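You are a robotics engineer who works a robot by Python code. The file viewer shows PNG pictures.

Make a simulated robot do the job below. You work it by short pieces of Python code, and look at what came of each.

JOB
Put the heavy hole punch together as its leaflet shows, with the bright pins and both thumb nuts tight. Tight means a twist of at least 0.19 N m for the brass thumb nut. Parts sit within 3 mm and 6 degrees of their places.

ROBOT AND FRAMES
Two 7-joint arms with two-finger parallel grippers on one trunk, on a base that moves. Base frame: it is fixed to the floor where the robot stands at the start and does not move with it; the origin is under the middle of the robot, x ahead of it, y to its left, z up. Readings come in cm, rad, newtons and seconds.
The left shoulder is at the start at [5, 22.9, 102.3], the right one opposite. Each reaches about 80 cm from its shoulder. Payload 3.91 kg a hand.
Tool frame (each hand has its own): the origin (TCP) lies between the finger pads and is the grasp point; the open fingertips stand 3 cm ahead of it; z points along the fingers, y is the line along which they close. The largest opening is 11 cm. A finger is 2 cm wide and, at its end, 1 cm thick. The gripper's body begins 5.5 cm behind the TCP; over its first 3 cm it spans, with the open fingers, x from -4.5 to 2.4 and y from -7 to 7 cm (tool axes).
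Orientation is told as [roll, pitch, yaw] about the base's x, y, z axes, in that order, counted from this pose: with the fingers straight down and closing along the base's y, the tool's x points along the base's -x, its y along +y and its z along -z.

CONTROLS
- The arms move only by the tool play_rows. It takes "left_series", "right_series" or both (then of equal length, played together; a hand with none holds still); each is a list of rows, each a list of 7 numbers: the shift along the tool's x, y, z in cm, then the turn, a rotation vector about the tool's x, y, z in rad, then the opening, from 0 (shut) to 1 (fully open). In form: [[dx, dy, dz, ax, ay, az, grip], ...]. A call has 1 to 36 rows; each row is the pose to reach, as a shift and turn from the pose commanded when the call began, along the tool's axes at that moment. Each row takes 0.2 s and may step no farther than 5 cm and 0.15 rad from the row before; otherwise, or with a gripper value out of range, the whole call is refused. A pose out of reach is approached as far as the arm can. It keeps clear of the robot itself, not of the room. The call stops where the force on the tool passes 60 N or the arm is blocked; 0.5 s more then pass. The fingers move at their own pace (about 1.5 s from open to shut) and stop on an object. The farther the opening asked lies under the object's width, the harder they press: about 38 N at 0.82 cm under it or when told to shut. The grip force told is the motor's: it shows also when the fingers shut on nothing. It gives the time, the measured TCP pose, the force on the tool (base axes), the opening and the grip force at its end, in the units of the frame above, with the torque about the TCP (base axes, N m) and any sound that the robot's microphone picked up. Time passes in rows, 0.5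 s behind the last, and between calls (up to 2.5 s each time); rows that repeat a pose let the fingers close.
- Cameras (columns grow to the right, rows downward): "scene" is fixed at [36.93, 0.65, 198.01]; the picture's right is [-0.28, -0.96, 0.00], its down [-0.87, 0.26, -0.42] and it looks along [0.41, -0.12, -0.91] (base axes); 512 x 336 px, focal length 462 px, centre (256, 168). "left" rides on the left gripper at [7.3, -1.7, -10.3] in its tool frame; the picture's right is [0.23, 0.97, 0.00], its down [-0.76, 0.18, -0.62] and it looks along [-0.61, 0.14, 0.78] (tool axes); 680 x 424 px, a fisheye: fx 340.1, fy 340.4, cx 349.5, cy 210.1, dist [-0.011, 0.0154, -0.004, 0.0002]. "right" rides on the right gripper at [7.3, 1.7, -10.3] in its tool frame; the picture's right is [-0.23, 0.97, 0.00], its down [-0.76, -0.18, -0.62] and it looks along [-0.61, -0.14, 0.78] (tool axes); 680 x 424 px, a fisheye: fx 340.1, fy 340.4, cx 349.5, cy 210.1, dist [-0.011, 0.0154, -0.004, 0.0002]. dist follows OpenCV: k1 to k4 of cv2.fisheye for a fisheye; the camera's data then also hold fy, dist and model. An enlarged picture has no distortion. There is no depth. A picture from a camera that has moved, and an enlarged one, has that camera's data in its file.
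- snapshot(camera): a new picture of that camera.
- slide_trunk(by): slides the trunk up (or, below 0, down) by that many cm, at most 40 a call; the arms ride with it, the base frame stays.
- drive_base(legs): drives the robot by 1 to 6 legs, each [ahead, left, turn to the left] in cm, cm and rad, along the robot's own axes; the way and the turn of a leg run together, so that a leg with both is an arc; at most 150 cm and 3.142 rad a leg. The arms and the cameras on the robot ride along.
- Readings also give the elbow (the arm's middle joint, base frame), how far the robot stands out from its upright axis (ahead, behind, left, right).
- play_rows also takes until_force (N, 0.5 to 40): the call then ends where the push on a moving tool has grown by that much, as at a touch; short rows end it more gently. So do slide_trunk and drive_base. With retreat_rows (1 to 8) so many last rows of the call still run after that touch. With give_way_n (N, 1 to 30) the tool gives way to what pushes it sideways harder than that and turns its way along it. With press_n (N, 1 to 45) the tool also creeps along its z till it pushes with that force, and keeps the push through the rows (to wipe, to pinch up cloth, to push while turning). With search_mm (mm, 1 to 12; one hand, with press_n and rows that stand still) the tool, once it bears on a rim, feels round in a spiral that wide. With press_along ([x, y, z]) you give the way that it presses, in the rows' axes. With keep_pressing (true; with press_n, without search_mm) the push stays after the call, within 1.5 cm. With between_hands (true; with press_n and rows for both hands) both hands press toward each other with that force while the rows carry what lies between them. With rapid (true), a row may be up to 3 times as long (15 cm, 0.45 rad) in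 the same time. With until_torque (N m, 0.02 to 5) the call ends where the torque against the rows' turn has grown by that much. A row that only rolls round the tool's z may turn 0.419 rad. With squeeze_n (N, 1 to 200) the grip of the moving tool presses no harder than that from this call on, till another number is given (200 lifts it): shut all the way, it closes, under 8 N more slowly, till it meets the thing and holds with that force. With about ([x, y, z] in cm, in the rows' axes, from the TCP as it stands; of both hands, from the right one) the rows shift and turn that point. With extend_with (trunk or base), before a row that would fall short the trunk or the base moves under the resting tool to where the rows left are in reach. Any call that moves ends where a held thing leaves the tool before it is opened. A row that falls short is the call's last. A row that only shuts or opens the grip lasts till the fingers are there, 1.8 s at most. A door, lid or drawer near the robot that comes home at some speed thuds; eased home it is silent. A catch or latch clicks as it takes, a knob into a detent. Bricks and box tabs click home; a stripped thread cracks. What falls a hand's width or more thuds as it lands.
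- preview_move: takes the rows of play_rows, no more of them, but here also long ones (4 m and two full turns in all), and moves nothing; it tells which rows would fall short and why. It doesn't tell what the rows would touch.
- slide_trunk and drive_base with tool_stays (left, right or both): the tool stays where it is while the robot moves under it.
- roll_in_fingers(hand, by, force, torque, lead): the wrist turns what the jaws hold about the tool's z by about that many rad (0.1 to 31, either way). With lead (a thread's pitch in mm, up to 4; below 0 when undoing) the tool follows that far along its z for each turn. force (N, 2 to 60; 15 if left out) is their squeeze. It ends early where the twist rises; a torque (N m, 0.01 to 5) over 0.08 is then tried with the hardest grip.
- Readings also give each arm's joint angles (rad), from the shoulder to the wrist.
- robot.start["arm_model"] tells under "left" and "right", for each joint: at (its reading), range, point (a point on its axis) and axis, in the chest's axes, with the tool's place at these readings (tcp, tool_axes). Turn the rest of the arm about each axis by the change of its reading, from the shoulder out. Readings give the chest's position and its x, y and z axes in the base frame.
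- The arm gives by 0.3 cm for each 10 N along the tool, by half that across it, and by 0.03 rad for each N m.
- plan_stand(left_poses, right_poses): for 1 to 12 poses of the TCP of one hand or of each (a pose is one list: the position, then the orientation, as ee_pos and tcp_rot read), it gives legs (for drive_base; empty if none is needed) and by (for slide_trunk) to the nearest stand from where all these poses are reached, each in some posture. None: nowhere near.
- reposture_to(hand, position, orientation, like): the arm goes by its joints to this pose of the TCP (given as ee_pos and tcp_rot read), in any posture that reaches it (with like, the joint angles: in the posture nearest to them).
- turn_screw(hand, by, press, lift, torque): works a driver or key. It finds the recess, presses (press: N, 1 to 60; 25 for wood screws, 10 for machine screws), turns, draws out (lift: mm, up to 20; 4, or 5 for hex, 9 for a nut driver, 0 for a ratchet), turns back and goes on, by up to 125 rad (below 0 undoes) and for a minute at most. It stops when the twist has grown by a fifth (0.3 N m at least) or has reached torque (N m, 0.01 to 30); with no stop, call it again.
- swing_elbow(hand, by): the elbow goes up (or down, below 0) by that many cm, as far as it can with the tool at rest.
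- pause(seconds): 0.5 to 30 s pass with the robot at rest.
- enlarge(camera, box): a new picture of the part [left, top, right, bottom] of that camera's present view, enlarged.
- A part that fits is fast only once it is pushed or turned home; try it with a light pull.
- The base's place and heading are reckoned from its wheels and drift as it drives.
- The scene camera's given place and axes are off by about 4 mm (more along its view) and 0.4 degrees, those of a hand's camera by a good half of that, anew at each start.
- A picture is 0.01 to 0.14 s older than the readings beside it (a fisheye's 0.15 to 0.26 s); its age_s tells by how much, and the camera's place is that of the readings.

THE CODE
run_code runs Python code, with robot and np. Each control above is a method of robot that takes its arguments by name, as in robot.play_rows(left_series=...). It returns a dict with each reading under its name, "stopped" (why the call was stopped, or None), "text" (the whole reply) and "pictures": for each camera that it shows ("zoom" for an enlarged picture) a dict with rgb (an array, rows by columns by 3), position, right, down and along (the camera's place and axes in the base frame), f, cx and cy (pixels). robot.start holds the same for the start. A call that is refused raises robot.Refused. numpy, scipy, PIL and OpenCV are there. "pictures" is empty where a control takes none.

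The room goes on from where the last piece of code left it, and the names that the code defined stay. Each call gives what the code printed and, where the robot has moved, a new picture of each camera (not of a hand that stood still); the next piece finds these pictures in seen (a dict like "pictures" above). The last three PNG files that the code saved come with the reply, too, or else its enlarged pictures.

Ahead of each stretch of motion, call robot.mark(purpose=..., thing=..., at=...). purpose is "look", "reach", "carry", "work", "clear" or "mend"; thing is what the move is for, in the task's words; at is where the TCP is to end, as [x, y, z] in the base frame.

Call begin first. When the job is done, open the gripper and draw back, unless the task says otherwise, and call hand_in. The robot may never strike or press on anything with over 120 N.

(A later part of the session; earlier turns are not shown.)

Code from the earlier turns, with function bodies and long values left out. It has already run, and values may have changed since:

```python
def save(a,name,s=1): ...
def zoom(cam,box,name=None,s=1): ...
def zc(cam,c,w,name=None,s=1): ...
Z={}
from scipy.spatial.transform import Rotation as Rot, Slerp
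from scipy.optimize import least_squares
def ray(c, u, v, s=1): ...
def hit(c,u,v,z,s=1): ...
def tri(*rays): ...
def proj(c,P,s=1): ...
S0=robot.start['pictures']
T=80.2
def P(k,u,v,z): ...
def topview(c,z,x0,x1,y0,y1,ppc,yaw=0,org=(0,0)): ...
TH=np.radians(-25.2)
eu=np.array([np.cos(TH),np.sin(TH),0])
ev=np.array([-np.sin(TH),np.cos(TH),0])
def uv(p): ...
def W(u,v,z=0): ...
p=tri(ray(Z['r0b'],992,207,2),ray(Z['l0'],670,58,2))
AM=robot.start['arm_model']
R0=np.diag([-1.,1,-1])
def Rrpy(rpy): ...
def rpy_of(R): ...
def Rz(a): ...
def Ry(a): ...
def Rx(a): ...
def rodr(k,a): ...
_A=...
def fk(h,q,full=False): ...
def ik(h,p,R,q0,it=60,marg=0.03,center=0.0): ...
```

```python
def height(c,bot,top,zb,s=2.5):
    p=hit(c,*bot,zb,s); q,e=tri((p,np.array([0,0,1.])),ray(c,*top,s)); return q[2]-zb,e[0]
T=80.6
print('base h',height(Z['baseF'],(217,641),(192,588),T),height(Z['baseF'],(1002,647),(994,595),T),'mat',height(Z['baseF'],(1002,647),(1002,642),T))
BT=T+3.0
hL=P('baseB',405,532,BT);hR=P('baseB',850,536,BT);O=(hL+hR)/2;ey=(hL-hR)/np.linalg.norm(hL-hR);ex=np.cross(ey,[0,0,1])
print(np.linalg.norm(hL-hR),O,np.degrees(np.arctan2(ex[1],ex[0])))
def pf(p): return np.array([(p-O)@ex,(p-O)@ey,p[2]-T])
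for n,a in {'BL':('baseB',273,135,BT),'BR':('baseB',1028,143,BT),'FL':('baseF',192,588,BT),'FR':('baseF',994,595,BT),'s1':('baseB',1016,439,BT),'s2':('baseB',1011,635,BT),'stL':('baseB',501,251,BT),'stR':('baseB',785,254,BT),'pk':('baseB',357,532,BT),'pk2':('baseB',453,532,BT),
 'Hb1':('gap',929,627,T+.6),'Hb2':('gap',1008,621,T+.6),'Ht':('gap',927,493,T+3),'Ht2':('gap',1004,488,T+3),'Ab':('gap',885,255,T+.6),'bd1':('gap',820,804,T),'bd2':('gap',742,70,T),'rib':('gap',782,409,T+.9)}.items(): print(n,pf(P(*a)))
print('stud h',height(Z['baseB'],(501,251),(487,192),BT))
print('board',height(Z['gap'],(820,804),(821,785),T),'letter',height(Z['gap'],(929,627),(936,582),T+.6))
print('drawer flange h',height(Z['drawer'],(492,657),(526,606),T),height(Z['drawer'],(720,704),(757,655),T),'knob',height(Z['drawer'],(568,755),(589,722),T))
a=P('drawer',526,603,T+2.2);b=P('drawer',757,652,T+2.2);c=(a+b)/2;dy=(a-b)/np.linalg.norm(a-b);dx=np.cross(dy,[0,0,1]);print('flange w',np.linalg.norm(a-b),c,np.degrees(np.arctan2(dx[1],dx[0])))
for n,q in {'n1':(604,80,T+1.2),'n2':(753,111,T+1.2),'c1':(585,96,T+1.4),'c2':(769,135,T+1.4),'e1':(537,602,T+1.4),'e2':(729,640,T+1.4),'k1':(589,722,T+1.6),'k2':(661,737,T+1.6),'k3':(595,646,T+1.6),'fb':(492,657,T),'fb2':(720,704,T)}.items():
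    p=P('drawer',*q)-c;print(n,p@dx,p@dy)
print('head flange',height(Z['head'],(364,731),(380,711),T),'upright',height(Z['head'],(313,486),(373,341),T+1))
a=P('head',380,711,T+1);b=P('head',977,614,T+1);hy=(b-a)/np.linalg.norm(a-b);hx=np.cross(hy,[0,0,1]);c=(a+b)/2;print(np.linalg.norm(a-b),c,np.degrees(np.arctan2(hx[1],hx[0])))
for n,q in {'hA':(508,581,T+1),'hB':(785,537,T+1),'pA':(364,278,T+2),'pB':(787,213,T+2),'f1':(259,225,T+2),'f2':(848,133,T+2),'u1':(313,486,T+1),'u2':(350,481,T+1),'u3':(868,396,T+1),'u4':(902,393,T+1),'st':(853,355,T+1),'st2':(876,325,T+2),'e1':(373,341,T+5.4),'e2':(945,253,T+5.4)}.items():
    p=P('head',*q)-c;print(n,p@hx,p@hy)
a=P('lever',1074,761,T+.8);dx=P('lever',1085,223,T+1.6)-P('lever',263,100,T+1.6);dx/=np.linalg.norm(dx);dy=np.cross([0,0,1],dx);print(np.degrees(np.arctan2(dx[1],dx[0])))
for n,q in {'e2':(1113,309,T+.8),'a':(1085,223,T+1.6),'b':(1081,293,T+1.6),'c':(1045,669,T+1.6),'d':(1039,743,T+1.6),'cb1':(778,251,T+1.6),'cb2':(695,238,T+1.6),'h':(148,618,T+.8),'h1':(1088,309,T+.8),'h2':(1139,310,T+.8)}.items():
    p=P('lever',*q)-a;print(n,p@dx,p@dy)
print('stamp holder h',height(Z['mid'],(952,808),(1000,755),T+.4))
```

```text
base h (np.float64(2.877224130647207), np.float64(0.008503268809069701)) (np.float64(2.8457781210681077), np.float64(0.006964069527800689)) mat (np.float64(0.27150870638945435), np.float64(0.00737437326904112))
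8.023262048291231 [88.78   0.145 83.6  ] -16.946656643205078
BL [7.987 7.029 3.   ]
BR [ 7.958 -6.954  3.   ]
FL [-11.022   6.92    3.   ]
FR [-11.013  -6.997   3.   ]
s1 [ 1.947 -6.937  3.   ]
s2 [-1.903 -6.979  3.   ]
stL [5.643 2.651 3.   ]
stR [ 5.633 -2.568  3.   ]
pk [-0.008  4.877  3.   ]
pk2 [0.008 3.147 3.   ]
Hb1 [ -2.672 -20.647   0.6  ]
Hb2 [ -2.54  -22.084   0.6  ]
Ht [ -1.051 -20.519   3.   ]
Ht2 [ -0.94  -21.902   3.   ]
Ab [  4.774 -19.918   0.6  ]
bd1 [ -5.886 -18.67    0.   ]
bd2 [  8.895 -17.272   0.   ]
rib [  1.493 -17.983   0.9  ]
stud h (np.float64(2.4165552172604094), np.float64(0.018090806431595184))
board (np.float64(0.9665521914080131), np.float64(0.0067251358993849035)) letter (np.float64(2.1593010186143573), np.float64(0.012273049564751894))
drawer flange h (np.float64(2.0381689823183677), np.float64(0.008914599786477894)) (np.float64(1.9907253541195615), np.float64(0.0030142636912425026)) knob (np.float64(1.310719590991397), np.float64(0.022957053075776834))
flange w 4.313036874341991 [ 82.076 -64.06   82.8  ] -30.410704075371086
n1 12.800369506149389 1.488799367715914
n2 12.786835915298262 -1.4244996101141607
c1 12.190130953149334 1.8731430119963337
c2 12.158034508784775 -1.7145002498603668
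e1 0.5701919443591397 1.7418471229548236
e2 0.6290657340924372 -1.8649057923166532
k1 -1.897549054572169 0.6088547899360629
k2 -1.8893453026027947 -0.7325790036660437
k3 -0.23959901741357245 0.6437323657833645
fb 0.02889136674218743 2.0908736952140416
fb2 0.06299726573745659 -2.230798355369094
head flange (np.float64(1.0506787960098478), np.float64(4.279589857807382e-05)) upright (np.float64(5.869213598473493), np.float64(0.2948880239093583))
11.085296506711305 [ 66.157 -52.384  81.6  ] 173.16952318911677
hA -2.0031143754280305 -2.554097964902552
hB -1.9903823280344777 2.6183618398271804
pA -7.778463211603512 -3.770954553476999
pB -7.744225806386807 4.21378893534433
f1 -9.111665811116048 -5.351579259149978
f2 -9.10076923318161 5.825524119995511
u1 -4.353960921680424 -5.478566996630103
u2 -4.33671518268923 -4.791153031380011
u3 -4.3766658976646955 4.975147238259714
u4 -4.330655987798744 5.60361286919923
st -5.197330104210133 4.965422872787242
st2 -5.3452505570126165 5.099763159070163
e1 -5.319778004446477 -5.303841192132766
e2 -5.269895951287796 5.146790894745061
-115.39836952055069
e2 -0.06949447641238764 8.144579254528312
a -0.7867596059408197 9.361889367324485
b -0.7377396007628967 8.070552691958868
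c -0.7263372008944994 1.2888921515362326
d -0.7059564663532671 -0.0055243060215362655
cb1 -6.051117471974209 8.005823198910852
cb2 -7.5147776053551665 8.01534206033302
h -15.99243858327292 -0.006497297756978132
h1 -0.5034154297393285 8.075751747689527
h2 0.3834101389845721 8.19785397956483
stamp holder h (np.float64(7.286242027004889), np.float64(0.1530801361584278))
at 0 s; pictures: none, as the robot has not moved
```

```python
print('right cabinet floor corner',hit(S0['right'],75,80,0),hit(S0['right'],5,120,0),hit(S0['right'],72,5,0))
print('left furniture', [hit(S0['left'],563,190,z) for z in (0,40,60,80)])
Z['lf']=zoom('left',[480,60,680,400],'a.png',1.3)
Z['rc']=zoom('right',[0,0,200,200],'b.png',1.3)
def Rtool(yaw,tilt=0,roll=0):
    # yaw about world z; tilt>0 leans the finger direction toward the camera side (tool +x)
    return Rz(np.radians(yaw))@R0@Ry(np.radians(tilt))@Rx(np.radians(roll))
print(Rtool(150,45))
def feas(h,p,R,stand,cz=102.3,seeds=None):
    c=W(stand[0],stand[1],cz);Rc=Rz(TH+np.radians(stand[2]))
    pl=Rc.T@(np.array(p)-c);Rl=Rc.T@R
    w=pl-19*Rl[:,2];d=np.linalg.norm(w-_A[h]['pt'][1])
    best=None
    for q7 in (-2,0,2):
        q,e,er=ik(h,pl,Rl,[1.4,0.3,-1.3,0.9,-1.2,1.4,q7],it=80,center=0.1)
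        if best is None or e+25*er<best[1]+25*best[2]-1e-2: best=(q,e,er)
    q,e,er=best; el=Rc@fk(h,q,True)[2][3]+c
    return 'd=%.1f e=%.2f/%.3f q=%s elbow u,v,z=%s'%(d,e,er,np.round(q,2),np.round(np.r_[uv(el),el[2]],0))
PO=np.array([87.9,0.1,83.0]);PY=-16.95
def PP(x,y,z): return PO+Rz(np.radians(PY))@np.array([x,y,z])
for st in [(31.5,-22,0),(31.5,-18,0),(31.5,-15,-5)]:
    print(st)
    R=Rtool(149.6,45);tip=np.array([81.3,-64,80.9])+4.2*np.array([0.862,-0.506,0])
    print(' drawer',feas('left',tip-3*R[:,2],R,st,106))
    R=Rtool(PY+270,45)
    for y in(-16,-8): print(' ins',feas('left',PP(0,y,-2)-3*R[:,2],R,st,106))
    for yw in(-97,83): print(' head',yw,feas('right',[69.9,-53,83.3],Rtool(yw),st,106))
for st in [(31.5,39.5,0),(31.5,40,-5),(31.5,36,0)]:
    print(st)
    print(' pin',feas('left',[111.5,15.4,87.5],Rtool(65),st,106))
    print(' holeR',feas('left',PP(0,-4,3),Rtool(163),st,106))
    print(' nut',feas('left',[86,26,84],Rtool(65),st,106))
    for yw in(-107,73): print(' head',yw,feas('right',PP(3,0,3.2),Rtool(yw),st,106))
    for yw in(-25,155): print(' lever',yw,feas('right',[67,-21,83.3],Rtool(yw),st,106))
```

```text
right cabinet floor corner [  27.401 -129.049    0.   ] [  21.357 -198.064    0.   ] [  -2.656 -113.275    0.   ]
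left furniture [array([ 99.87 , 150.715,   0.   ]), array([ 81.087, 110.068,  40.   ]), array([71.695, 89.745, 60.   ]), array([62.303, 69.421, 80.   ])]
[[ 0.612 -0.5    0.612]
 [-0.354 -0.866 -0.354]
 [ 0.707  0.    -0.707]]
(31.5, -22, 0)
 drawer d=58.6 e=0.00/0.000 q=[ 1.45 -0.06 -1.71  0.7  -2.19  0.84  0.99] elbow u,v,z=[ 67.  -3. 102.]
 ins d=48.7 e=0.00/0.000 q=[ 1.61  0.78 -1.95  1.43 -2.03  1.81  2.37] elbow u,v,z=[ 60.  21. 106.]
 ins d=49.2 e=0.00/0.000 q=[ 1.57  0.95 -1.87  1.4  -2.16  1.74  2.21] elbow u,v,z=[ 56.  25. 105.]
 head -97 d=56.2 e=0.00/0.000 q=[ 1.56 -0.04 -1.7   0.94 -1.51  1.46 -0.91] elbow u,v,z=[ 67. -42. 105.]
 head 83 d=56.2 e=0.00/0.000 q=[ 1.57 -0.04 -1.71  0.94 -1.49  1.46  2.23] elbow u,v,z=[ 67. -42. 106.]
(31.5, -18, 0)
 drawer d=60.3 e=0.00/0.000 q=[ 1.43 -0.25 -1.71  0.46 -2.14  0.81  0.91] elbow u,v,z=[ 66.  -5. 102.]
 ins d=48.5 e=0.00/0.000 q=[ 1.64  0.69 -1.98  1.44 -1.96  1.83  2.46] elbow u,v,z=[ 61.  23. 107.]
 ins d=48.2 e=0.00/0.000 q=[ 1.59  0.88 -1.91  1.45 -2.1   1.79  2.31] elbow u,v,z=[ 58.  28. 106.]
 head -97 d=54.4 e=0.00/0.000 q=[ 1.57  0.09 -1.71  1.08 -1.51  1.45 -0.91] elbow u,v,z=[ 68. -42. 106.]
 head 83 d=54.4 e=0.00/0.000 q=[ 1.58  0.09 -1.72  1.08 -1.49  1.44  2.23] elbow u,v,z=[ 68. -42. 106.]
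(31.5, -15, -5)
 drawer d=59.8 e=0.00/0.000 q=[ 1.44 -0.16 -1.72  0.55 -2.19  0.86  1.02] elbow u,v,z=[ 68.  -2. 102.]
 ins d=46.5 e=0.00/0.000 q=[ 1.65  0.78 -1.99  1.54 -1.93  1.87  2.56] elbow u,v,z=[ 64.  26. 107.]
 ins d=45.9 e=0.00/0.000 q=[ 1.59  0.98 -1.9   1.57 -2.09  1.85  2.4 ] elbow u,v,z=[ 59.  30. 106.]
 head -97 d=55.2 e=0.00/0.000 q=[ 1.57  0.04 -1.7   1.02 -1.51  1.46 -1.  ] elbow u,v,z=[ 65. -40. 106.]
 head 83 d=55.2 e=0.00/0.000 q=[ 1.57  0.04 -1.71  1.02 -1.49  1.45  2.14] elbow u,v,z=[ 65. -40. 106.]
(31.5, 39.5, 0)
 pin d=57.8 e=0.00/0.000 q=[ 1.62  0.37 -1.67  0.79 -1.48  1.54 -1.15] elbow u,v,z=[ 66.  72. 107.]
 holeR d=52.3 e=0.00/0.000 q=[ 1.64  0.01 -1.7   1.22 -1.46  1.47  1.35] elbow u,v,z=[ 67.  61. 108.]
 nut d=30.5 e=0.00/0.000 q=[ 1.55  1.01 -1.66  2.23 -1.64  1.49 -0.34] elbow u,v,z=[ 55.  88. 105.]
 head -107 d=50.7 e=0.00/0.000 q=[ 1.65  0.2  -1.72  1.32 -1.46  1.46 -0.61] elbow u,v,z=[ 67.  12. 108.]
 head 73 d=50.7 e=0.00/0.000 q=[ 1.67  0.2  -1.75  1.32 -1.44  1.45  2.53] elbow u,v,z=[ 67.  12. 109.]
 lever -25 d=34.0 e=0.00/0.000 q=[ 1.43  1.23 -1.54  2.09 -1.66  1.51 -2.28] elbow u,v,z=[ 49. -12. 104.]
 lever 155 d=34.0 e=0.00/0.000 q=[ 1.46  1.23 -1.58  2.09 -1.65  1.5   0.86] elbow u,v,z=[ 49. -12. 105.]
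(31.5, 40, -5)
 pin d=55.9 e=0.00/0.000 q=[ 1.63  0.54 -1.67  0.97 -1.49  1.54 -1.06] elbow u,v,z=[ 67.  74. 107.]
 holeR d=50.6 e=0.00/0.000 q=[ 1.64  0.12 -1.71  1.32 -1.47  1.47  1.42] elbow u,v,z=[ 69.  62. 108.]
 nut d=28.5 e=0.00/0.000 q=[ 1.51  1.13 -1.63  2.3  -1.66  1.51 -0.3 ] elbow u,v,z=[ 56.  88. 105.]
 head -107 d=52.5 e=0.00/0.000 q=[ 1.64  0.08 -1.71  1.21 -1.45  1.47 -0.69] elbow u,v,z=[ 65.  13. 108.]
 head 73 d=52.5 e=0.00/0.000 q=[ 1.66  0.08 -1.74  1.21 -1.43  1.45  2.45] elbow u,v,z=[ 65.  13. 108.]
 lever -25 d=36.0 e=0.00/0.000 q=[ 1.48  1.1  -1.59  2.01 -1.65  1.5  -2.31] elbow u,v,z=[ 48. -11. 105.]
 lever 155 d=36.0 e=0.00/0.000 q=[ 1.51  1.1  -1.62  2.01 -1.64  1.49  0.83] elbow u,v,z=[ 48. -11. 105.]
(31.5, 36, 0)
 pin d=57.9 e=0.00/0.000 q=[ 1.61  0.43 -1.66  0.79 -1.49  1.55 -1.21] elbow u,v,z=[ 66.  70. 107.]
 holeR d=50.4 e=0.00/0.000 q=[ 1.65  0.12 -1.71  1.33 -1.47  1.46  1.34] elbow u,v,z=[ 67.  61. 108.]
 nut d=30.4 e=0.00/0.000 q=[ 1.52  1.13 -1.62  2.23 -1.65  1.51 -0.46] elbow u,v,z=[ 52.  86. 105.]
 head -107 d=52.3 e=0.00/0.000 q=[ 1.65  0.1  -1.72  1.22 -1.45  1.47 -0.6 ] elbow u,v,z=[ 67.  12. 108.]
 head 73 d=52.3 e=0.00/0.000 q=[ 1.66  0.1  -1.74  1.22 -1.43  1.45  2.54] elbow u,v,z=[ 67.  12. 109.]
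 lever -25 d=33.5 e=0.00/0.000 q=[ 1.47  1.14 -1.58  2.11 -1.66  1.51 -2.17] elbow u,v,z=[ 51. -14. 104.]
 lever 155 d=33.5 e=0.00/0.000 q=[ 1.49  1.14 -1.61  2.11 -1.66  1.49  0.98] elbow u,v,z=[ 51. -14. 105.]
at 0 s; pictures: a.png, b.png
```

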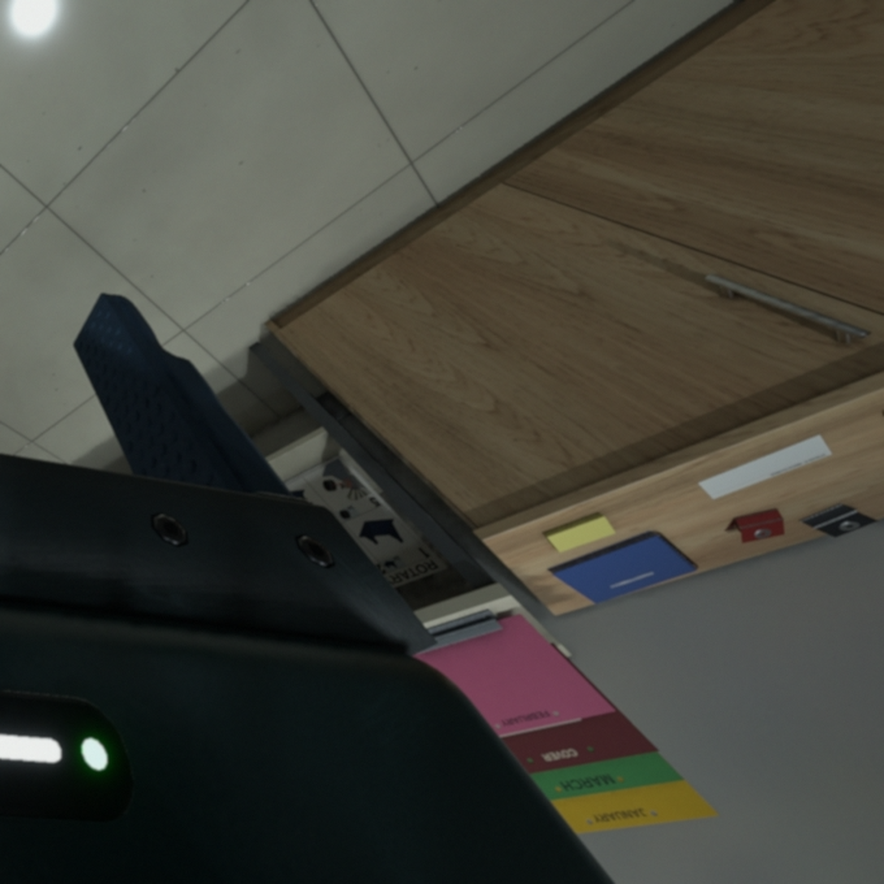

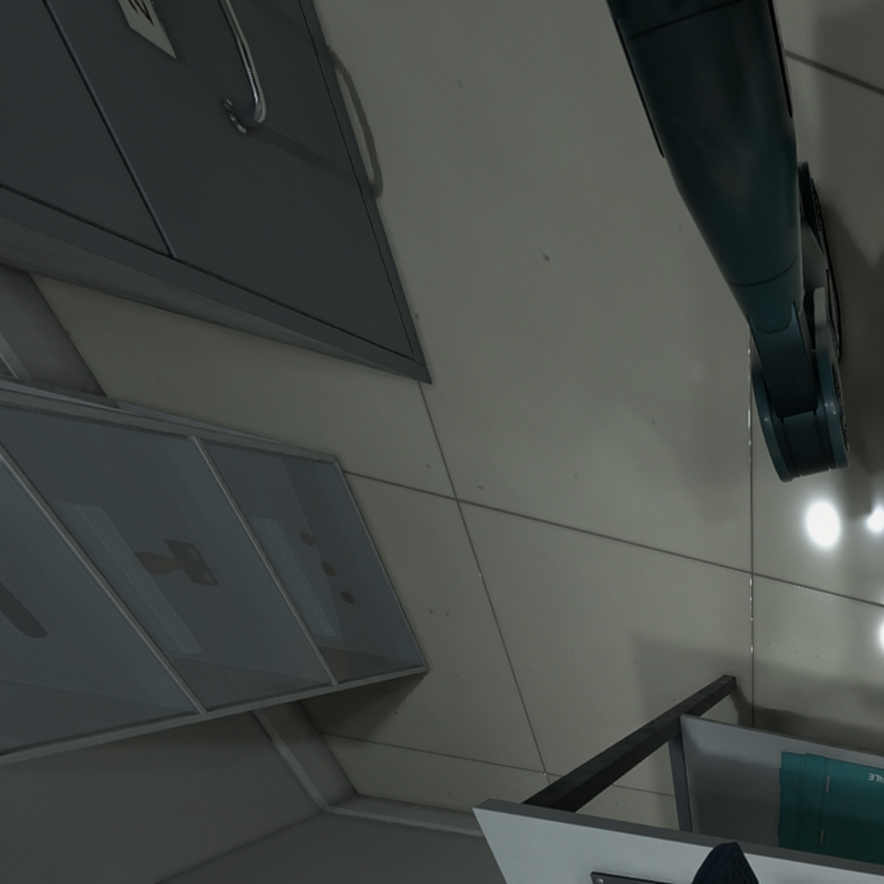

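```python
Z['rb']=zoom('right',[120,0,560,120],'a.png',1.3)
print(uv(hit(Z['rc'],432,383,0,1.3)),uv(hit(Z['rc'],428,670,0,1.3)))
```

```text
[ 25.168 -81.15 ] [  78.56  -104.261]
at 0 s; pictures: a.png
```

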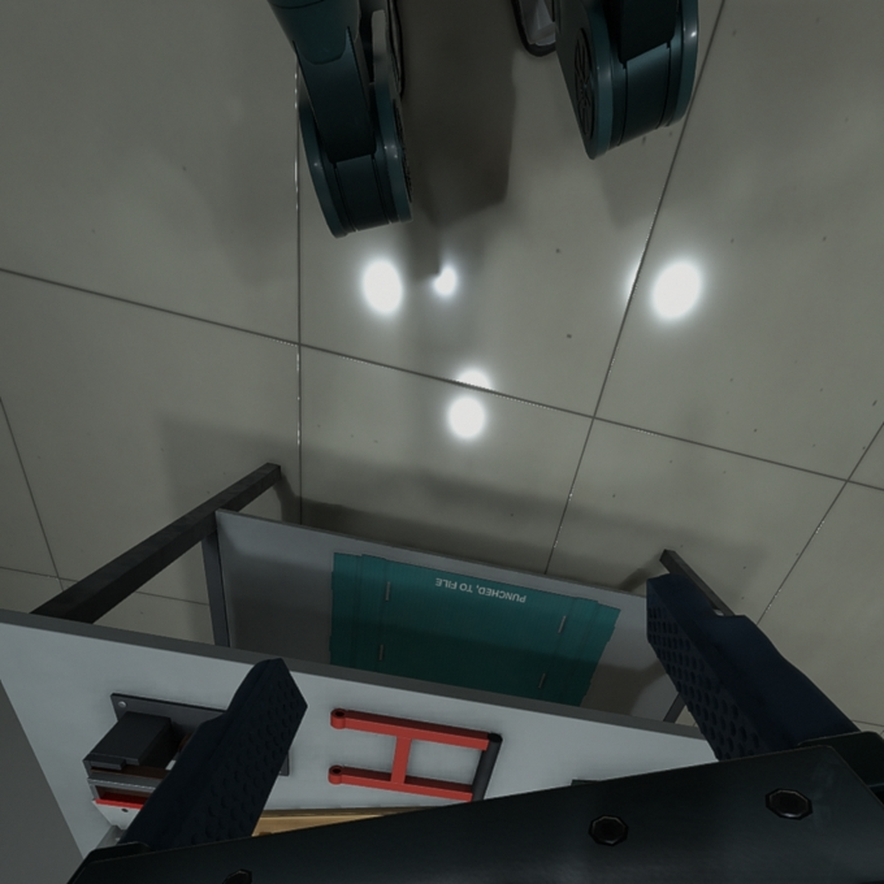

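```python
for z in (25,30,35,40,45): print(z,hit(Z['rb'],338,237,z,1.3),hit(Z['rb'],410,219,z,1.3),hit(Z['rb'],592,158,z,1.3),hit(Z['rb'],680,119,z,1.3))
ST=dict(robot.start)
def upd(r):
    for k,v in r.items():
        if k not in('pictures',): ST[k]=v
    return r
def meas(h): return np.array(ST[h+'_ee_pos'],float),Rrpy(ST[h+'_tcp_rot'])
def show(r,hs=('left','right')):
    print('t',r.get('time_s'),'stopped:',r.get('stopped'))
    for h in hs:
        if h+'_ee_pos' in r:
            print(' ',h,'p',np.array(r[h+'_ee_pos']),'rpy',np.degrees(r[h+'_tcp_rot']).round(1),'F',np.array(r[h+'_ft_force']),'M',np.array(r[h+'_wrist_torque']),'w',r[h+'_width'],'g',r[h+'_gripper_force'],'q',np.round(r[h+'_joint angles'],2),'elb',np.round(r[h+'_elbow'],0))
    known=('time_s','left_','right_','trunk','robot x','stands','chest')
    for l in r['text'].split('\n'):
        if l.strip() and not l.startswith(known): print('  >',l)
from scipy.interpolate import PchipInterpolator
def path(p0,R0_,g0,wps,v=4.0,w=0.13,ease=True,nmin=1,n=None):
    # wps: list of (p,R,grip); smooth path through them -> list of poses
    Ps=[np.array(p0,float)]+[np.array(a[0],float) for a in wps];Rs=[R0_]+[a[1] for a in wps];Gs=[g0]+[a[2] for a in wps]
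    d=[max(np.linalg.norm(Ps[i+1]-Ps[i])/v,np.linalg.norm(Rot.from_matrix(Rs[i].T@Rs[i+1]).as_rotvec())/w,1e-3) for i in range(len(wps))]
    s=np.r_[0,np.cumsum(d)];fp=PchipInterpolator(s,np.array(Ps));fr=Slerp(s,Rot.from_matrix(Rs))
    N=n or max(nmin,int(np.ceil(s[-1])))
    while True:
        k=np.arange(N)+0.5
        sp=np.minimum(1,np.minimum(k,N-k)/2.0+0.1) if ease else np.ones(N)
        t=np.clip(np.cumsum(sp)/sp.sum()*s[-1],0,s[-1])
        pp=fp(t);rr=fr(t).as_matrix()
        dp=np.linalg.norm(np.diff(np.vstack([Ps[0],pp]),axis=0),axis=1).max()
        ra=[Rs[0]]+list(rr);da=max(np.linalg.norm(Rot.from_matrix(ra[i].T@ra[i+1]).as_rotvec()) for i in range(N))
        if n or (dp<=min(v*1.15,4.9) and da<=w*1.1): break
        N+=1
    return [(pp[i],rr[i],float(np.interp(t[i],s,Gs))) for i in range(N)]
def torows(p0,R0_,poses):
    return [[float(x) for x in np.r_[R0_.T@(p-p0),Rot.from_matrix(R0_.T@R).as_rotvec(),np.clip(g,0,1)]] for p,R,g in poses]
print(W(32.5,-20.5))
```

```text
25 [ 19.031 -21.622  25.   ] [ 19.621 -11.386  25.   ] [19.668 13.192 25.   ] [18.888 24.167 25.   ]
30 [ 19.787 -20.824  30.   ] [ 20.347 -11.127  30.   ] [20.39  12.157 30.   ] [19.652 22.553 30.   ]
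35 [ 20.544 -20.025  35.   ] [ 21.072 -10.867  35.   ] [21.113 11.122 35.   ] [20.416 20.94  35.   ]
40 [ 21.3   -19.227  40.   ] [ 21.797 -10.608  40.   ] [21.836 10.087 40.   ] [21.179 19.327 40.   ]
45 [ 22.056 -18.428  45.   ] [ 22.522 -10.348  45.   ] [22.559  9.052 45.   ] [21.943 17.714 45.   ]
[ 20.678 -32.387   0.   ]
at 0 s; pictures: none, as the robot has not moved
```

```python
D=W(34.5,-20.5)[:2]-np.array(ST['robot x, y, heading'][:2]);th=TH
al=Rz(-th/2)[:2,:2]@D/(np.sin(th/2)/(th/2))
robot.mark(purpose="reach",thing="chip drawer",at=[83,-65,83])
r=upd(robot.drive_base(legs=[[float(al[0]),float(al[1]),float(th)]]))
print(r['text']);print(uv(r['robot x, y, heading']))
```

```text
time_s: 7.4
left_ee_pos: [76.9, -26.85, 114.37]
left_tcp_rot: [0.0, -0.001, -0.422]
left_ft_force: [-0.4, 0.3, -0.1]
left_wrist_torque: [-0.02, 0.01, 0.0]
left_width: 11.0
left_gripper_force: 0.1
left_joint angles: [2.295, 0.607, -1.777, 1.138, -1.108, 2.011, -2.567]
left_elbow: [60.86, -5.43, 119.71]
right_ee_pos: [55.59, -54.86, 109.79]
right_tcp_rot: [0.0, -0.001, -0.424]
right_ft_force: [-0.5, -0.3, -0.4]
right_wrist_torque: [-0.01, -0.01, 0.04]
right_width: 10.99
right_gripper_force: 0.1
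right_joint angles: [2.007, 0.407, -1.293, 1.527, -1.148, 2.011, -1.868]
right_elbow: [36.69, -74.1, 115.2]
trunk travel left (down, up): [-24.3, 26.0]
robot x, y, heading: [22.16, -30.39, -0.427]
stands out: [53.4, 29.5, 45.6, 40.2]
chest position: [21.9, -30.55, 102.36]
chest axes: [[0.9117, -0.4108, 0.0], [0.4108, 0.9117, 0.0], [0.0, 0.0, 1.0]]
stops so far: 1
stopped in leg 1: the robot was blocked (the scanner: something stands in the base's way); the commanded pose is now the measured one
[ 32.99  -18.062]
at 7 s; pictures: scene, right, left
```

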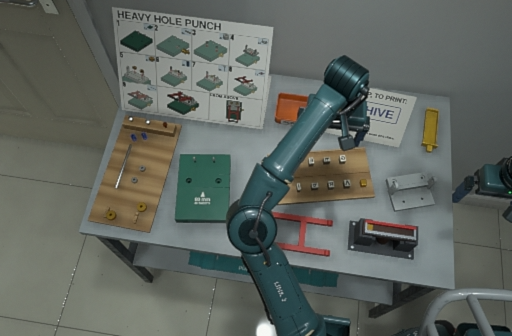

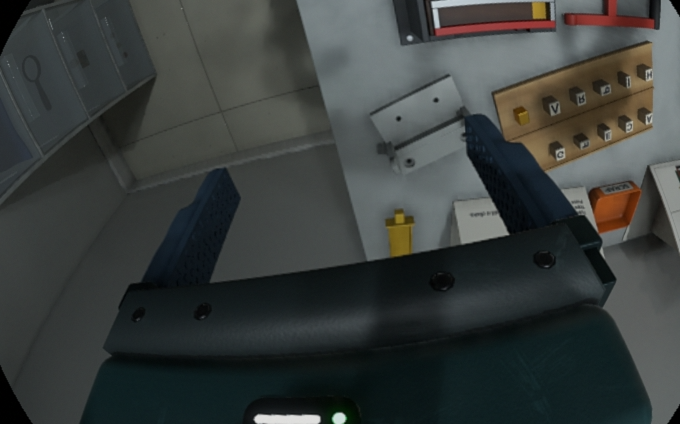

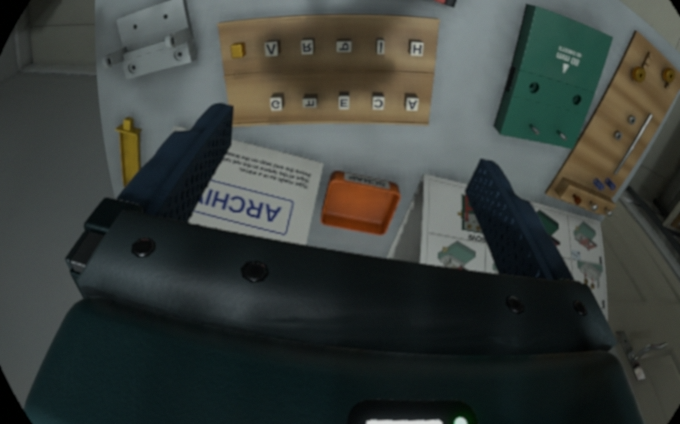

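```python
def cam_now(h):
    return robot.snapshot(camera=h)['pictures'][h]
def zat(h,Pw,wpx,key,name=None,s=1.5,c=None):
    c=c or cam_now(h);u,v=proj(c,Pw)[0]
    Wd,H=(512,336) if h=='scene' else (680,424)
    hw=wpx/2;hh=wpx/2*(H/Wd if h=='scene' else 1)
    box=[max(0,u-hw),max(0,v-hh),min(Wd,u+hw),min(H,v+hh)]
    z=zoom(h,box,name,s);z=dict(z);z['s']=s;z['cam']=h;z['base']={k:v for k,v in c.items() if k!='rgb'}
    if h!='scene': z['tcp']=meas(h)
    Z[key]=z;return z
zat('right',[75,-57,81],170,'A_r_head','a.png')
zat('left',[78,-58,81],170,'A_l_head','b.png')
zat('left',[87,0,83],135,'A_l_base','c.png')
for k in ['A_r_head','A_l_head','A_l_base']: print({a:b for a,b in Z[k].items() if a not in('rgb','tcp')})
```

```text
{'position': array([ 49.63, -50.18, 120.09]), 'right': array([0.607, 0.794, 0.001]), 'down': array([ 0.622, -0.476,  0.622]), 'along': array([ 0.495, -0.378, -0.783]), 'f': 1202.3, 'cx': 46.0, 'cy': 499.4, 'age_s': 0.227, 's': 1.5, 'cam': 'right', 'base': {'position': array([ 49.63, -50.18, 120.09]), 'right': array([0.607, 0.794, 0.001]), 'down': array([ 0.622, -0.476,  0.622]), 'along': array([ 0.495, -0.378, -0.783]), 'f': 340.1, 'cx': 349.5, 'cy': 210.1, 'fy': 340.4, 'dist': array([-0.011,  0.015, -0.004,  0.   ]), 'model': 'fisheye', 'age_s': 0.227}}
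{'position': array([ 69.5 , -25.52, 124.6 ]), 'right': array([ 0.191,  0.982, -0.   ]), 'down': array([ 0.767, -0.149,  0.623]), 'along': array([ 0.612, -0.119, -0.782]), 'f': 702.7, 'cx': 930.4, 'cy': 670.6, 'age_s': 0.184, 's': 1.5, 'cam': 'left', 'base': {'position': array([ 69.5 , -25.52, 124.6 ]), 'right': array([ 0.191,  0.982, -0.   ]), 'down': array([ 0.767, -0.149,  0.623]), 'along': array([ 0.612, -0.119, -0.782]), 'f': 340.1, 'cx': 349.5, 'cy': 210.1, 'fy': 340.4, 'dist': array([-0.011,  0.015, -0.004,  0.   ]), 'model': 'fisheye', 'age_s': 0.184}}
{'position': array([ 69.5 , -25.52, 124.6 ]), 'right': array([ 0.191,  0.982, -0.   ]), 'down': array([ 0.767, -0.149,  0.623]), 'along': array([ 0.612, -0.119, -0.782]), 'f': 903.8, 'cx': -378.1, 'cy': 768.3, 'age_s': 0.184, 's': 1.5, 'cam': 'left', 'base': {'position': array([ 69.5 , -25.52, 124.6 ]), 'right': array([ 0.191,  0.982, -0.   ]), 'down': array([ 0.767, -0.149,  0.623]), 'along': array([ 0.612, -0.119, -0.782]), 'f': 340.1, 'cx': 349.5, 'cy': 210.1, 'fy': 340.4, 'dist': array([-0.011,  0.015, -0.004,  0.   ]), 'model': 'fisheye', 'age_s': 0.184}}
at 7 s; pictures: a.png, b.png, c.png
```

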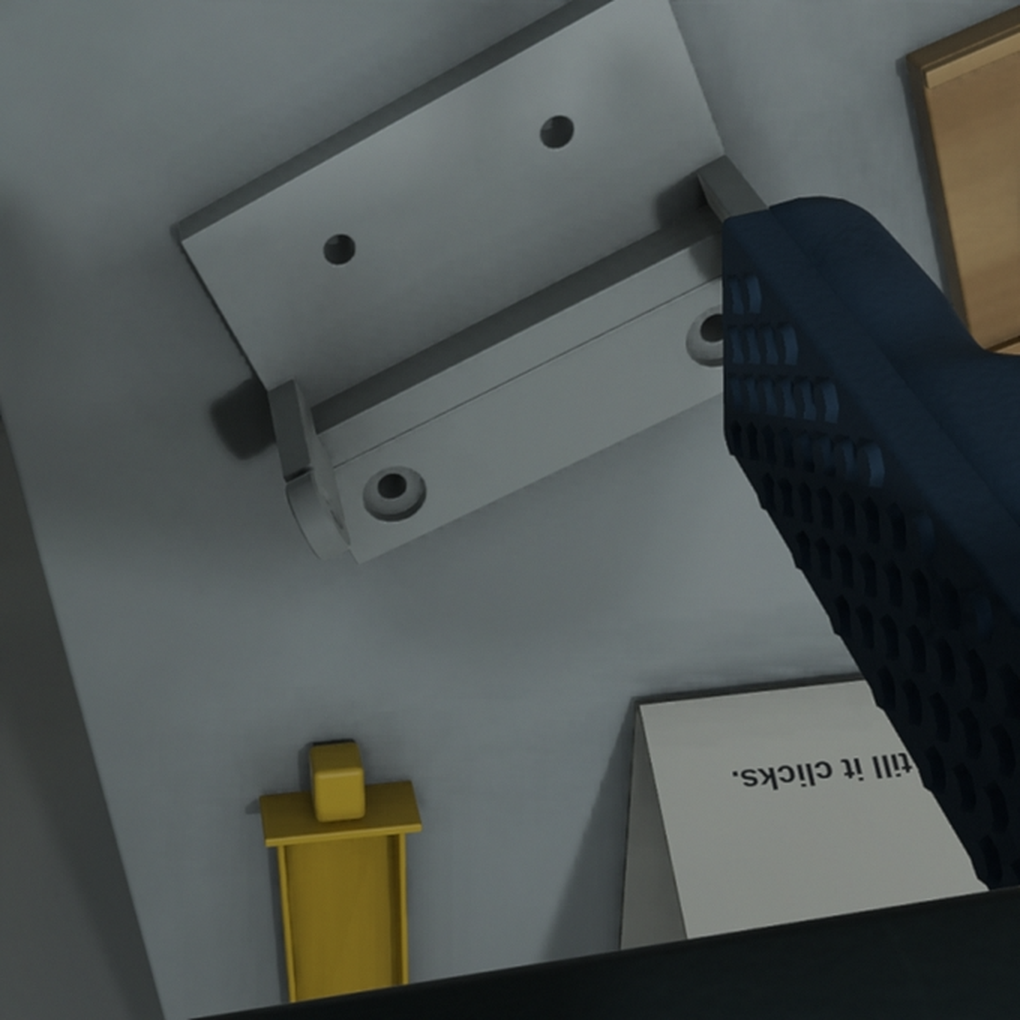

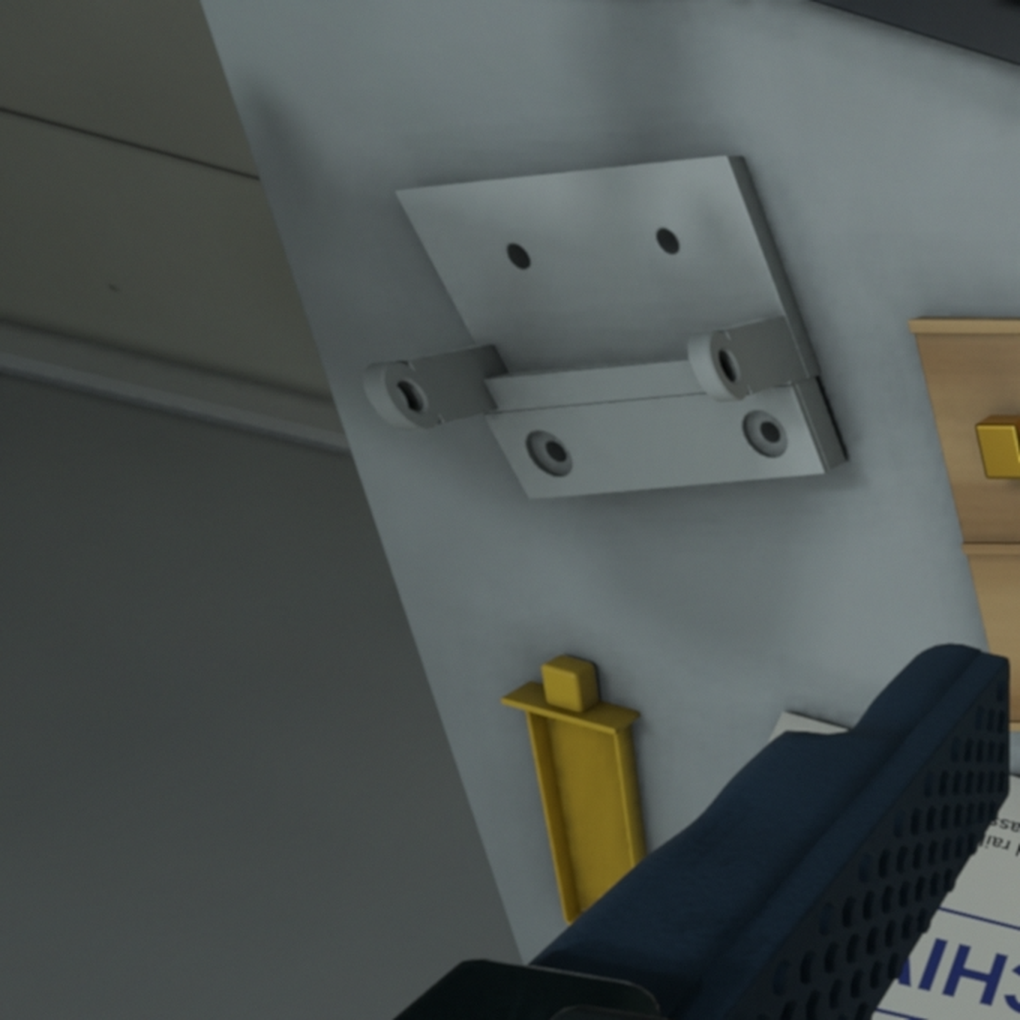

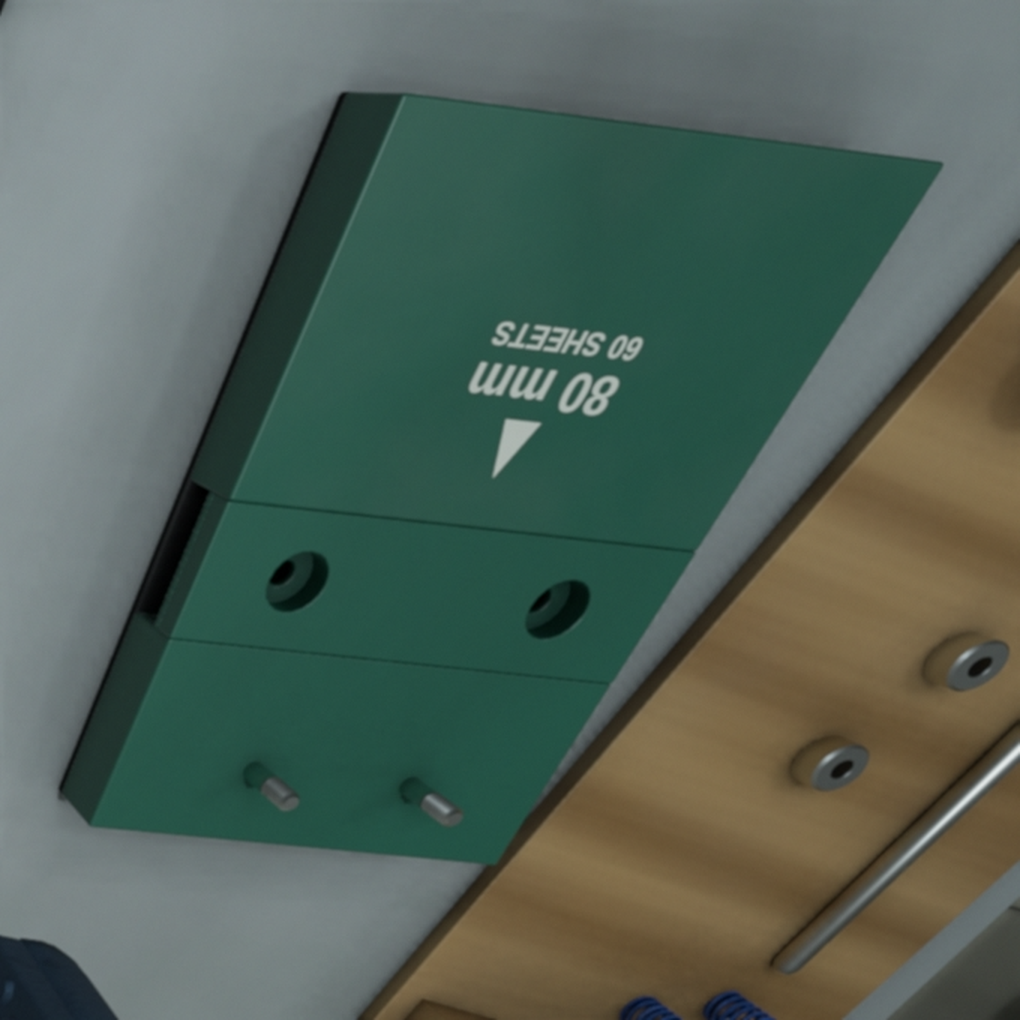

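```python
def camR(c): return Rot.from_matrix(np.array([c['right'],c['down'],c['along']]).T).as_matrix()
for k in ['tray1','tray2','tray3','base','head','drawer','lever','table','mid','gap','baseB','baseF']: Z[k]=dict(Z[k],s=2.5,cam='scene')
for k,h in [('r0','right'),('r0b','right'),('l0','left')]: Z[k]=dict(Z[k],s=2,cam=h,tcp=(np.array(robot.start[h+'_ee_pos']),Rrpy(robot.start[h+'_tcp_rot'])),stand='0')
for k in ['r0','A_r_head','l0','A_l_head']:
    p,R=Z[k]['tcp'];print(k,R.T@(Z[k]['position']-p),Rot.from_matrix(R.T@camR(Z[k])).as_rotvec().round(4).tolist())
print(repr(ST['left_tcp_rot']),[float(x) for x in ST['left_tcp_rot']],[float(x) for x in ST['left_joint angles']])
OBS=[]  # (picture key, landmark, u, v, sigma px)
def ob(k,d,sig=1.5):
    global OBS
    OBS=[o for o in OBS if not(o[0]==k and o[1] in d)]
    for n,p in d.items(): OBS.append((k,n,p[0],p[1],p[2] if len(p)>2 else sig))
ob('lever',{'eyeN':(1074,761),'eyeF':(1113,309),'cb1':(737,620),'cb2':(653,607),'cb3':(695,238),'cb4':(778,251)},2)
ob('r0',{'eyeN':(252,457),'eyeF':(234,778),'cb1':(578,586),'cb2':(657,597),'cb3':(615,851),'cb4':(539,842)},2)
ob('l0',{'eyeN':(498,544),'eyeF':(512,724),'cb1':(689,684),'cb2':(734,712),'cb3':(730,841),'cb4':(685,819)},2)
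ob('head',{'hA':(508,581),'hB':(785,537),'hpA':(364,278,3),'hpB':(787,213),'hc1':(380,711),'hc2':(977,614),'hc3':(848,133),'hc4':(259,225)},2)
ob('A_r_head',{'hA':(557,132),'hB':(339,249),'hpB':(394,493),'hc2':(182,241),'hc3':(359,563),'dfR':(266,843,3),'dfL':(422,828,3),'card':(639,704)})
ob('A_l_head',{'hA':(668,240),'hB':(518,256),'hpA':(765,433),'hpB':(549,453),'hc1':(727,155),'hc2':(396,191),'hc3':(529,498),'hc4':(825,473),'dfR':(503,700),'dfL':(616,730),'card':(785,712)})
ob('drawer',{'dfL':(526,603),'dfR':(757,652),'card':(162,682)},2.5)
ob('baseB',{'holeL':(405,532),'holeR':(850,536),'bBL':(273,135),'bBR':(1028,143),'stL':(487,192),'stR':(775,195),'tri':(617,698),'triL':(583,774),'triR':(642,775)},2)
ob('baseF',{'bFL':(192,588),'bFR':(994,595),'bFRt':(1002,647)},2)
ob('A_l_base',{'holeL':(557,609),'holeR':(297,581),'bBL':(495,865),'bBR':(92,826),'bFL':(943,163),'bFR':(405,96),'stL':(452,817),'stR':(289,802),'tri':(493,479),'triL':(542,423),'triR':(505,419),'bFRt':(341,93),'die1':(842,769),'die2':(980,667)})
ob('tray2',{'die1':(710,344),'die2':(590,518)},2)
SAMEZ=[['holeL','holeR','bBL','bBR','bFL','bFR','tri','triL','triR'],['hA','hB','hc1','hc2'],['hpA','hpB','hc3','hc4'],['cb1','cb2','cb3','cb4'],['eyeN','eyeF'],['die1','die2'],['dfL','dfR'],['stL','stR']]
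DIST=[('holeL','holeR',8.0),('hpA','hpB',8.0)]
DZ=[('hA','bFRt',1.0,0.08),('dfL','bFRt',2.0,0.08),('holeL','bFRt',2.87,0.06),('cb1','bFRt',1.5,0.12)]
ZFIX=[]
CAL={'left':np.zeros(6),'right':np.zeros(6),'scene':np.zeros(6)};LM={};PN={};STD={}
def standof(k): return Z[k].get('stand') or k[0]
def pid(k): return (Z[k]['cam'],)+tuple(np.round(Z[k]['position'],2))
def BA(cur,verbose=True,sp=0.03,sr=0.0008):
    from collections import Counter
    cnt=Counter(n for n,_ in {(o[1],pid(o[0])) for o in OBS}); inz={n for g in SAMEZ for n in g}
    obs=[o for o in OBS if cnt[o[1]]>=2 or o[1] in inz];names=sorted({o[1] for o in obs});ni={n:i for i,n in enumerate(names)}
    keys=sorted({o[0] for o in obs});pids=sorted({pid(k) for k in keys if Z[k]['cam']!='scene'});stands=sorted({standof(k) for k in keys if Z[k]['cam']!='scene'}-{cur})
    X0=[]
    for n in names:
        rs=[ray(Z[o[0]],o[2],o[3],Z[o[0]]['s']) for o in obs if o[1]==n]
        p=tri(*rs)[0] if cnt[n]>=2 else None
        if p is None or not 78<p[2]<100: o_,d_=rs[0];p=o_+d_*(83-o_[2])/d_[2]
        X0.append(p)
    x0=np.r_[np.zeros(18+3*len(stands)+6*len(pids)),np.ravel(X0)];o1=18+3*len(stands);o2=o1+6*len(pids)
    grp={k:([ni[o[1]] for o in obs if o[0]==k],np.array([[o[2],o[3],o[4]] for o in obs if o[0]==k]),camR(Z[k]),pids.index(pid(k)) if Z[k]['cam']!='scene' else None) for k in keys}
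    ci={'left':0,'right':6,'scene':12}
    def res(x,det=False):
        X=x[o2:].reshape(-1,3);out=[];dd={}
        for k,(idx,m,Rc,j) in grp.items():
            c=Z[k];d=x[ci[c['cam']]:ci[c['cam']]+6]
            if j is not None: d=d+x[o1+6*j:o1+6*j+6]
            Y=X[idx];st='0' if c['cam']=='scene' else standof(k)
            if st!=cur:
                a=x[18+3*stands.index(st):][:3];Y=(Y-[85,0,0])@Rz(a[2]).T+[85+a[0],a[1],0]
            Q=((Y-c['position'])@Rc-d[:3])@Rot.from_rotvec(d[3:]).as_matrix()
            e=np.stack([c['cx']+c['f']*Q[:,0]/Q[:,2],c['cy']+c['f']*Q[:,1]/Q[:,2]],1)*c['s']-m[:,:2]
            out.append((e/m[:,2:3]).ravel());dd[k]=(idx,e/m[:,2:3])
        if det: return dd
        pr=np.r_[[.2]*3,[.004]*3,[.2]*3,[.004]*3,[.4,.4,.9],[.007]*3,np.tile([2,2,.03],len(stands)),np.tile([sp]*3+[sr]*3,len(pids))]
        out.append(x[:o2]/pr)
        for g in SAMEZ:
            z=np.array([X[ni[n],2] for n in g if n in ni])
            if len(z)>1: out.append((z-z.mean())/0.015)
        out.append([(np.linalg.norm(X[ni[a]]-X[ni[b]])-d)/0.015 for a,b,d in DIST if a in ni and b in ni])
        out.append([(X[ni[a],2]-X[ni[b],2]-d)/s for a,b,d,s in DZ if a in ni and b in ni])
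        out.append([(X[ni[a],2]-d)/s for a,d,s in ZFIX if a in ni])
        return np.concatenate(out)
    s=least_squares(res,x0,loss='soft_l1',f_scale=2.0,x_scale='jac',max_nfev=30);x=s.x
    sd=np.sqrt(np.diag(np.linalg.pinv(s.jac.T@s.jac)))
    for h,i in ci.items():
        CAL[h]=x[i:i+6]
        if verbose: print(h,x[i:i+3],np.degrees(x[i+3:i+6]),'sd',sd[i:i+3],np.degrees(sd[i+3:i+6]))
    STD.clear();STD[cur]=np.zeros(3)
    for j,st in enumerate(stands): STD[st]=x[18+3*j:21+3*j]
    for j,p in enumerate(pids): PN[p]=x[o1+6*j:o1+6*j+6]
    for n,i in ni.items(): LM[n]=x[o2+3*i:o2+3*i+3];LM['sd_'+n]=sd[o2+3*i:o2+3*i+3]
    if verbose:
        print('stands',STD,'cost',2*s.cost,'dof',len(s.fun)-len(x))
        for k,(idx,e) in res(x,True).items():
            for i,ee in zip(idx,e):
                if np.abs(ee).max()>2.2: print('  outlier',k,names[i],ee)
def cc(k,pn=True):
    c=dict(Z[k]) if isinstance(k,str) else dict(k);Rc=camR(c);d=CAL[c['cam']].copy()
    if pn and isinstance(k,str): d=d+PN.get(pid(k),0)
    p=c['position']+Rc@d[:3];R=Rc@Rot.from_rotvec(d[3:]).as_matrix()
    st='0' if c['cam']=='scene' else (standof(k) if isinstance(k,str) else None)
    a=STD.get(st,np.zeros(3));p=Rz(-a[2])@(p-[85+a[0],a[1],0])+[85,0,0];R=Rz(-a[2])@R
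    c.update(position=p,right=R[:,0],down=R[:,1],along=R[:,2]);return c
def RY(k,u,v): return ray(cc(k),u,v,Z[k]['s'])
def HT(k,u,v,z): return hit(cc(k),u,v,z,Z[k]['s'])
def lm(*ns):
    for n in ns: print(' ',n,LM[n],'±',LM['sd_'+n])
BA('A');lm('holeL','holeR','bFRt','stL','dfL','dfR','hA','hB','hpA','die1','cb1','eyeN')
```

```text
r0 [  7.43   1.78 -10.23] [-0.4783, -0.6007, 1.7245]
A_r_head [  7.347   1.814 -10.307] [-0.4771, -0.6003, 1.7237]
l0 [  7.252  -1.953 -10.435] [-0.5667, -0.4491, 1.2872]
A_l_head [  7.285  -1.818 -10.237] [-0.5669, -0.4495, 1.2873]
[0.0, -0.001, -0.422] [0.0, -0.001, -0.422] [2.295, 0.607, -1.777, 1.138, -1.108, 2.011, -2.567]
left [-0.12   0.563 -0.054] [-0.192  0.121  0.149] sd [0.177 0.251 0.164] [0.167 0.165 0.172]
right [0.314 0.12  0.076] [-0.079  0.263  0.46 ] sd [0.222 0.189 0.164] [0.191 0.233 0.227]
scene [0.175 0.411 0.251] [-0.234  0.061 -0.169] sd [0.311 0.365 0.342] [0.18  0.183 0.255]
stands {'A': array([0., 0., 0.]), '0': array([ 0.058, -0.031,  0.001])} cost 313.1960930155667 dof 94
  outlier A_l_base bFRt [-3.58   0.299]
  outlier A_l_head dfR [2.49  0.334]
  outlier A_r_head dfR [-2.835 -0.202]
  outlier A_r_head dfL [-3.416 -0.584]
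  outlier baseF bFR [ 0.433 -2.869]
  outlier baseF bFRt [-2.257  1.448]
  holeL [88.265  3.902 84.717] ± [0.304 0.256 0.304]
  holeR [85.936 -3.739 84.733] ± [0.291 0.251 0.305]
  bFRt [74.903 -3.27  81.338] ± [0.276 0.243 0.319]
  stL [93.163  0.955 87.067] ± [0.311 0.263 0.306]
  dfL [ 82.418 -62.425  81.98 ] ± [0.26  0.283 0.35 ]
  dfR [ 80.251 -66.18   81.974] ± [0.257 0.295 0.35 ]
  hA [ 67.391 -49.84   81.872] ± [0.223 0.207 0.275]
  hB [ 66.774 -54.948  81.867] ± [0.224 0.217 0.276]
  hpA [ 73.036 -48.972  83.419] ± [0.228 0.22  0.286]
  die1 [95.949 15.281 83.555] ± [0.349 0.309 0.331]
  cb1 [ 63.452 -20.375  81.368] ± [0.253 0.198 0.389]
  eyeN [ 59.62  -25.202  80.88 ] ± [0.245 0.197 0.406]
at 7 s; pictures: none, as the robot has not moved
```

```python
DZ=[]
OBS=[o for o in OBS if o[1]!='bFRt']
BA('A');lm('holeL','holeR','stL','dfL','dfR','hA','hB','hpA','die1','cb1','eyeN','card','bFL','bFR','bBL','bBR')
k='A_l_base'
for top,bots in [((405,96),[(341,93),(346,93)]),((92,826),[(60,791),(63,792)]),((229,499),[(210,490),(195,483),(191,481)]),((170,638),[(154,621),(141,610)])]:
    p=HT(k,*top,LM['holeL'][2]);print([ (round(tri((p,np.array([0,0,1.])),RY(k,*b))[0][2]-p[2],2)) for b in bots])
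```

```text
left [-0.285  0.286 -0.016] [-0.198  0.127  0.087] sd [0.199 0.196 0.164] [0.16  0.16  0.153]
right [ 0.257  0.032 -0.184] [-0.101  0.13   0.034] sd [0.207 0.173 0.174] [0.186 0.199 0.171]
scene [ 0.253  0.236 -0.017] [-0.407  0.101 -0.288] sd [0.313 0.333 0.319] [0.173 0.177 0.244]
stands {'A': array([0., 0., 0.]), '0': array([ 0.151, -0.367,  0.001])} cost 35.550010883909636 dof 89
  holeL [88.196  4.176 83.998] ± [0.264 0.262 0.28 ]
  holeR [85.893 -3.48  84.001] ± [0.254 0.257 0.282]
  stL [93.142  1.224 86.398] ± [0.272 0.268 0.285]
  dfL [ 82.028 -62.079  82.292] ± [0.233 0.252 0.297]
  dfR [ 79.883 -65.832  82.292] ± [0.231 0.262 0.297]
  hA [ 67.156 -49.845  81.581] ± [0.201 0.209 0.257]
  hB [ 66.559 -54.989  81.58 ] ± [0.203 0.215 0.257]
  hpA [ 72.853 -49.066  82.993] ± [0.206 0.218 0.266]
  die1 [95.881 15.637 82.929] ± [0.306 0.309 0.312]
  cb1 [ 62.954 -20.09   81.928] ± [0.211 0.207 0.318]
  eyeN [ 59.164 -24.907  81.448] ± [0.207 0.203 0.325]
  card [ 83.032 -55.515  80.816] ± [0.232 0.236 0.293]
  bFL [78.585 10.07  83.997] ± [0.261 0.279 0.281]
  bFR [74.664 -3.166 83.996] ± [0.234 0.243 0.281]
  bBL [96.625  4.741 84.001] ± [0.29  0.282 0.281]
  bBR [92.617 -8.516 84.002] ± [0.262 0.249 0.281]
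[np.float64(-2.91), np.float64(-2.68)]
[np.float64(-2.77), np.float64(-2.61)]
[np.float64(-1.13), np.float64(-2.06), np.float64(-2.32)]
[np.float64(-1.31), np.float64(-2.32)]
at 7 s; pictures: none, as the robot has not moved
```

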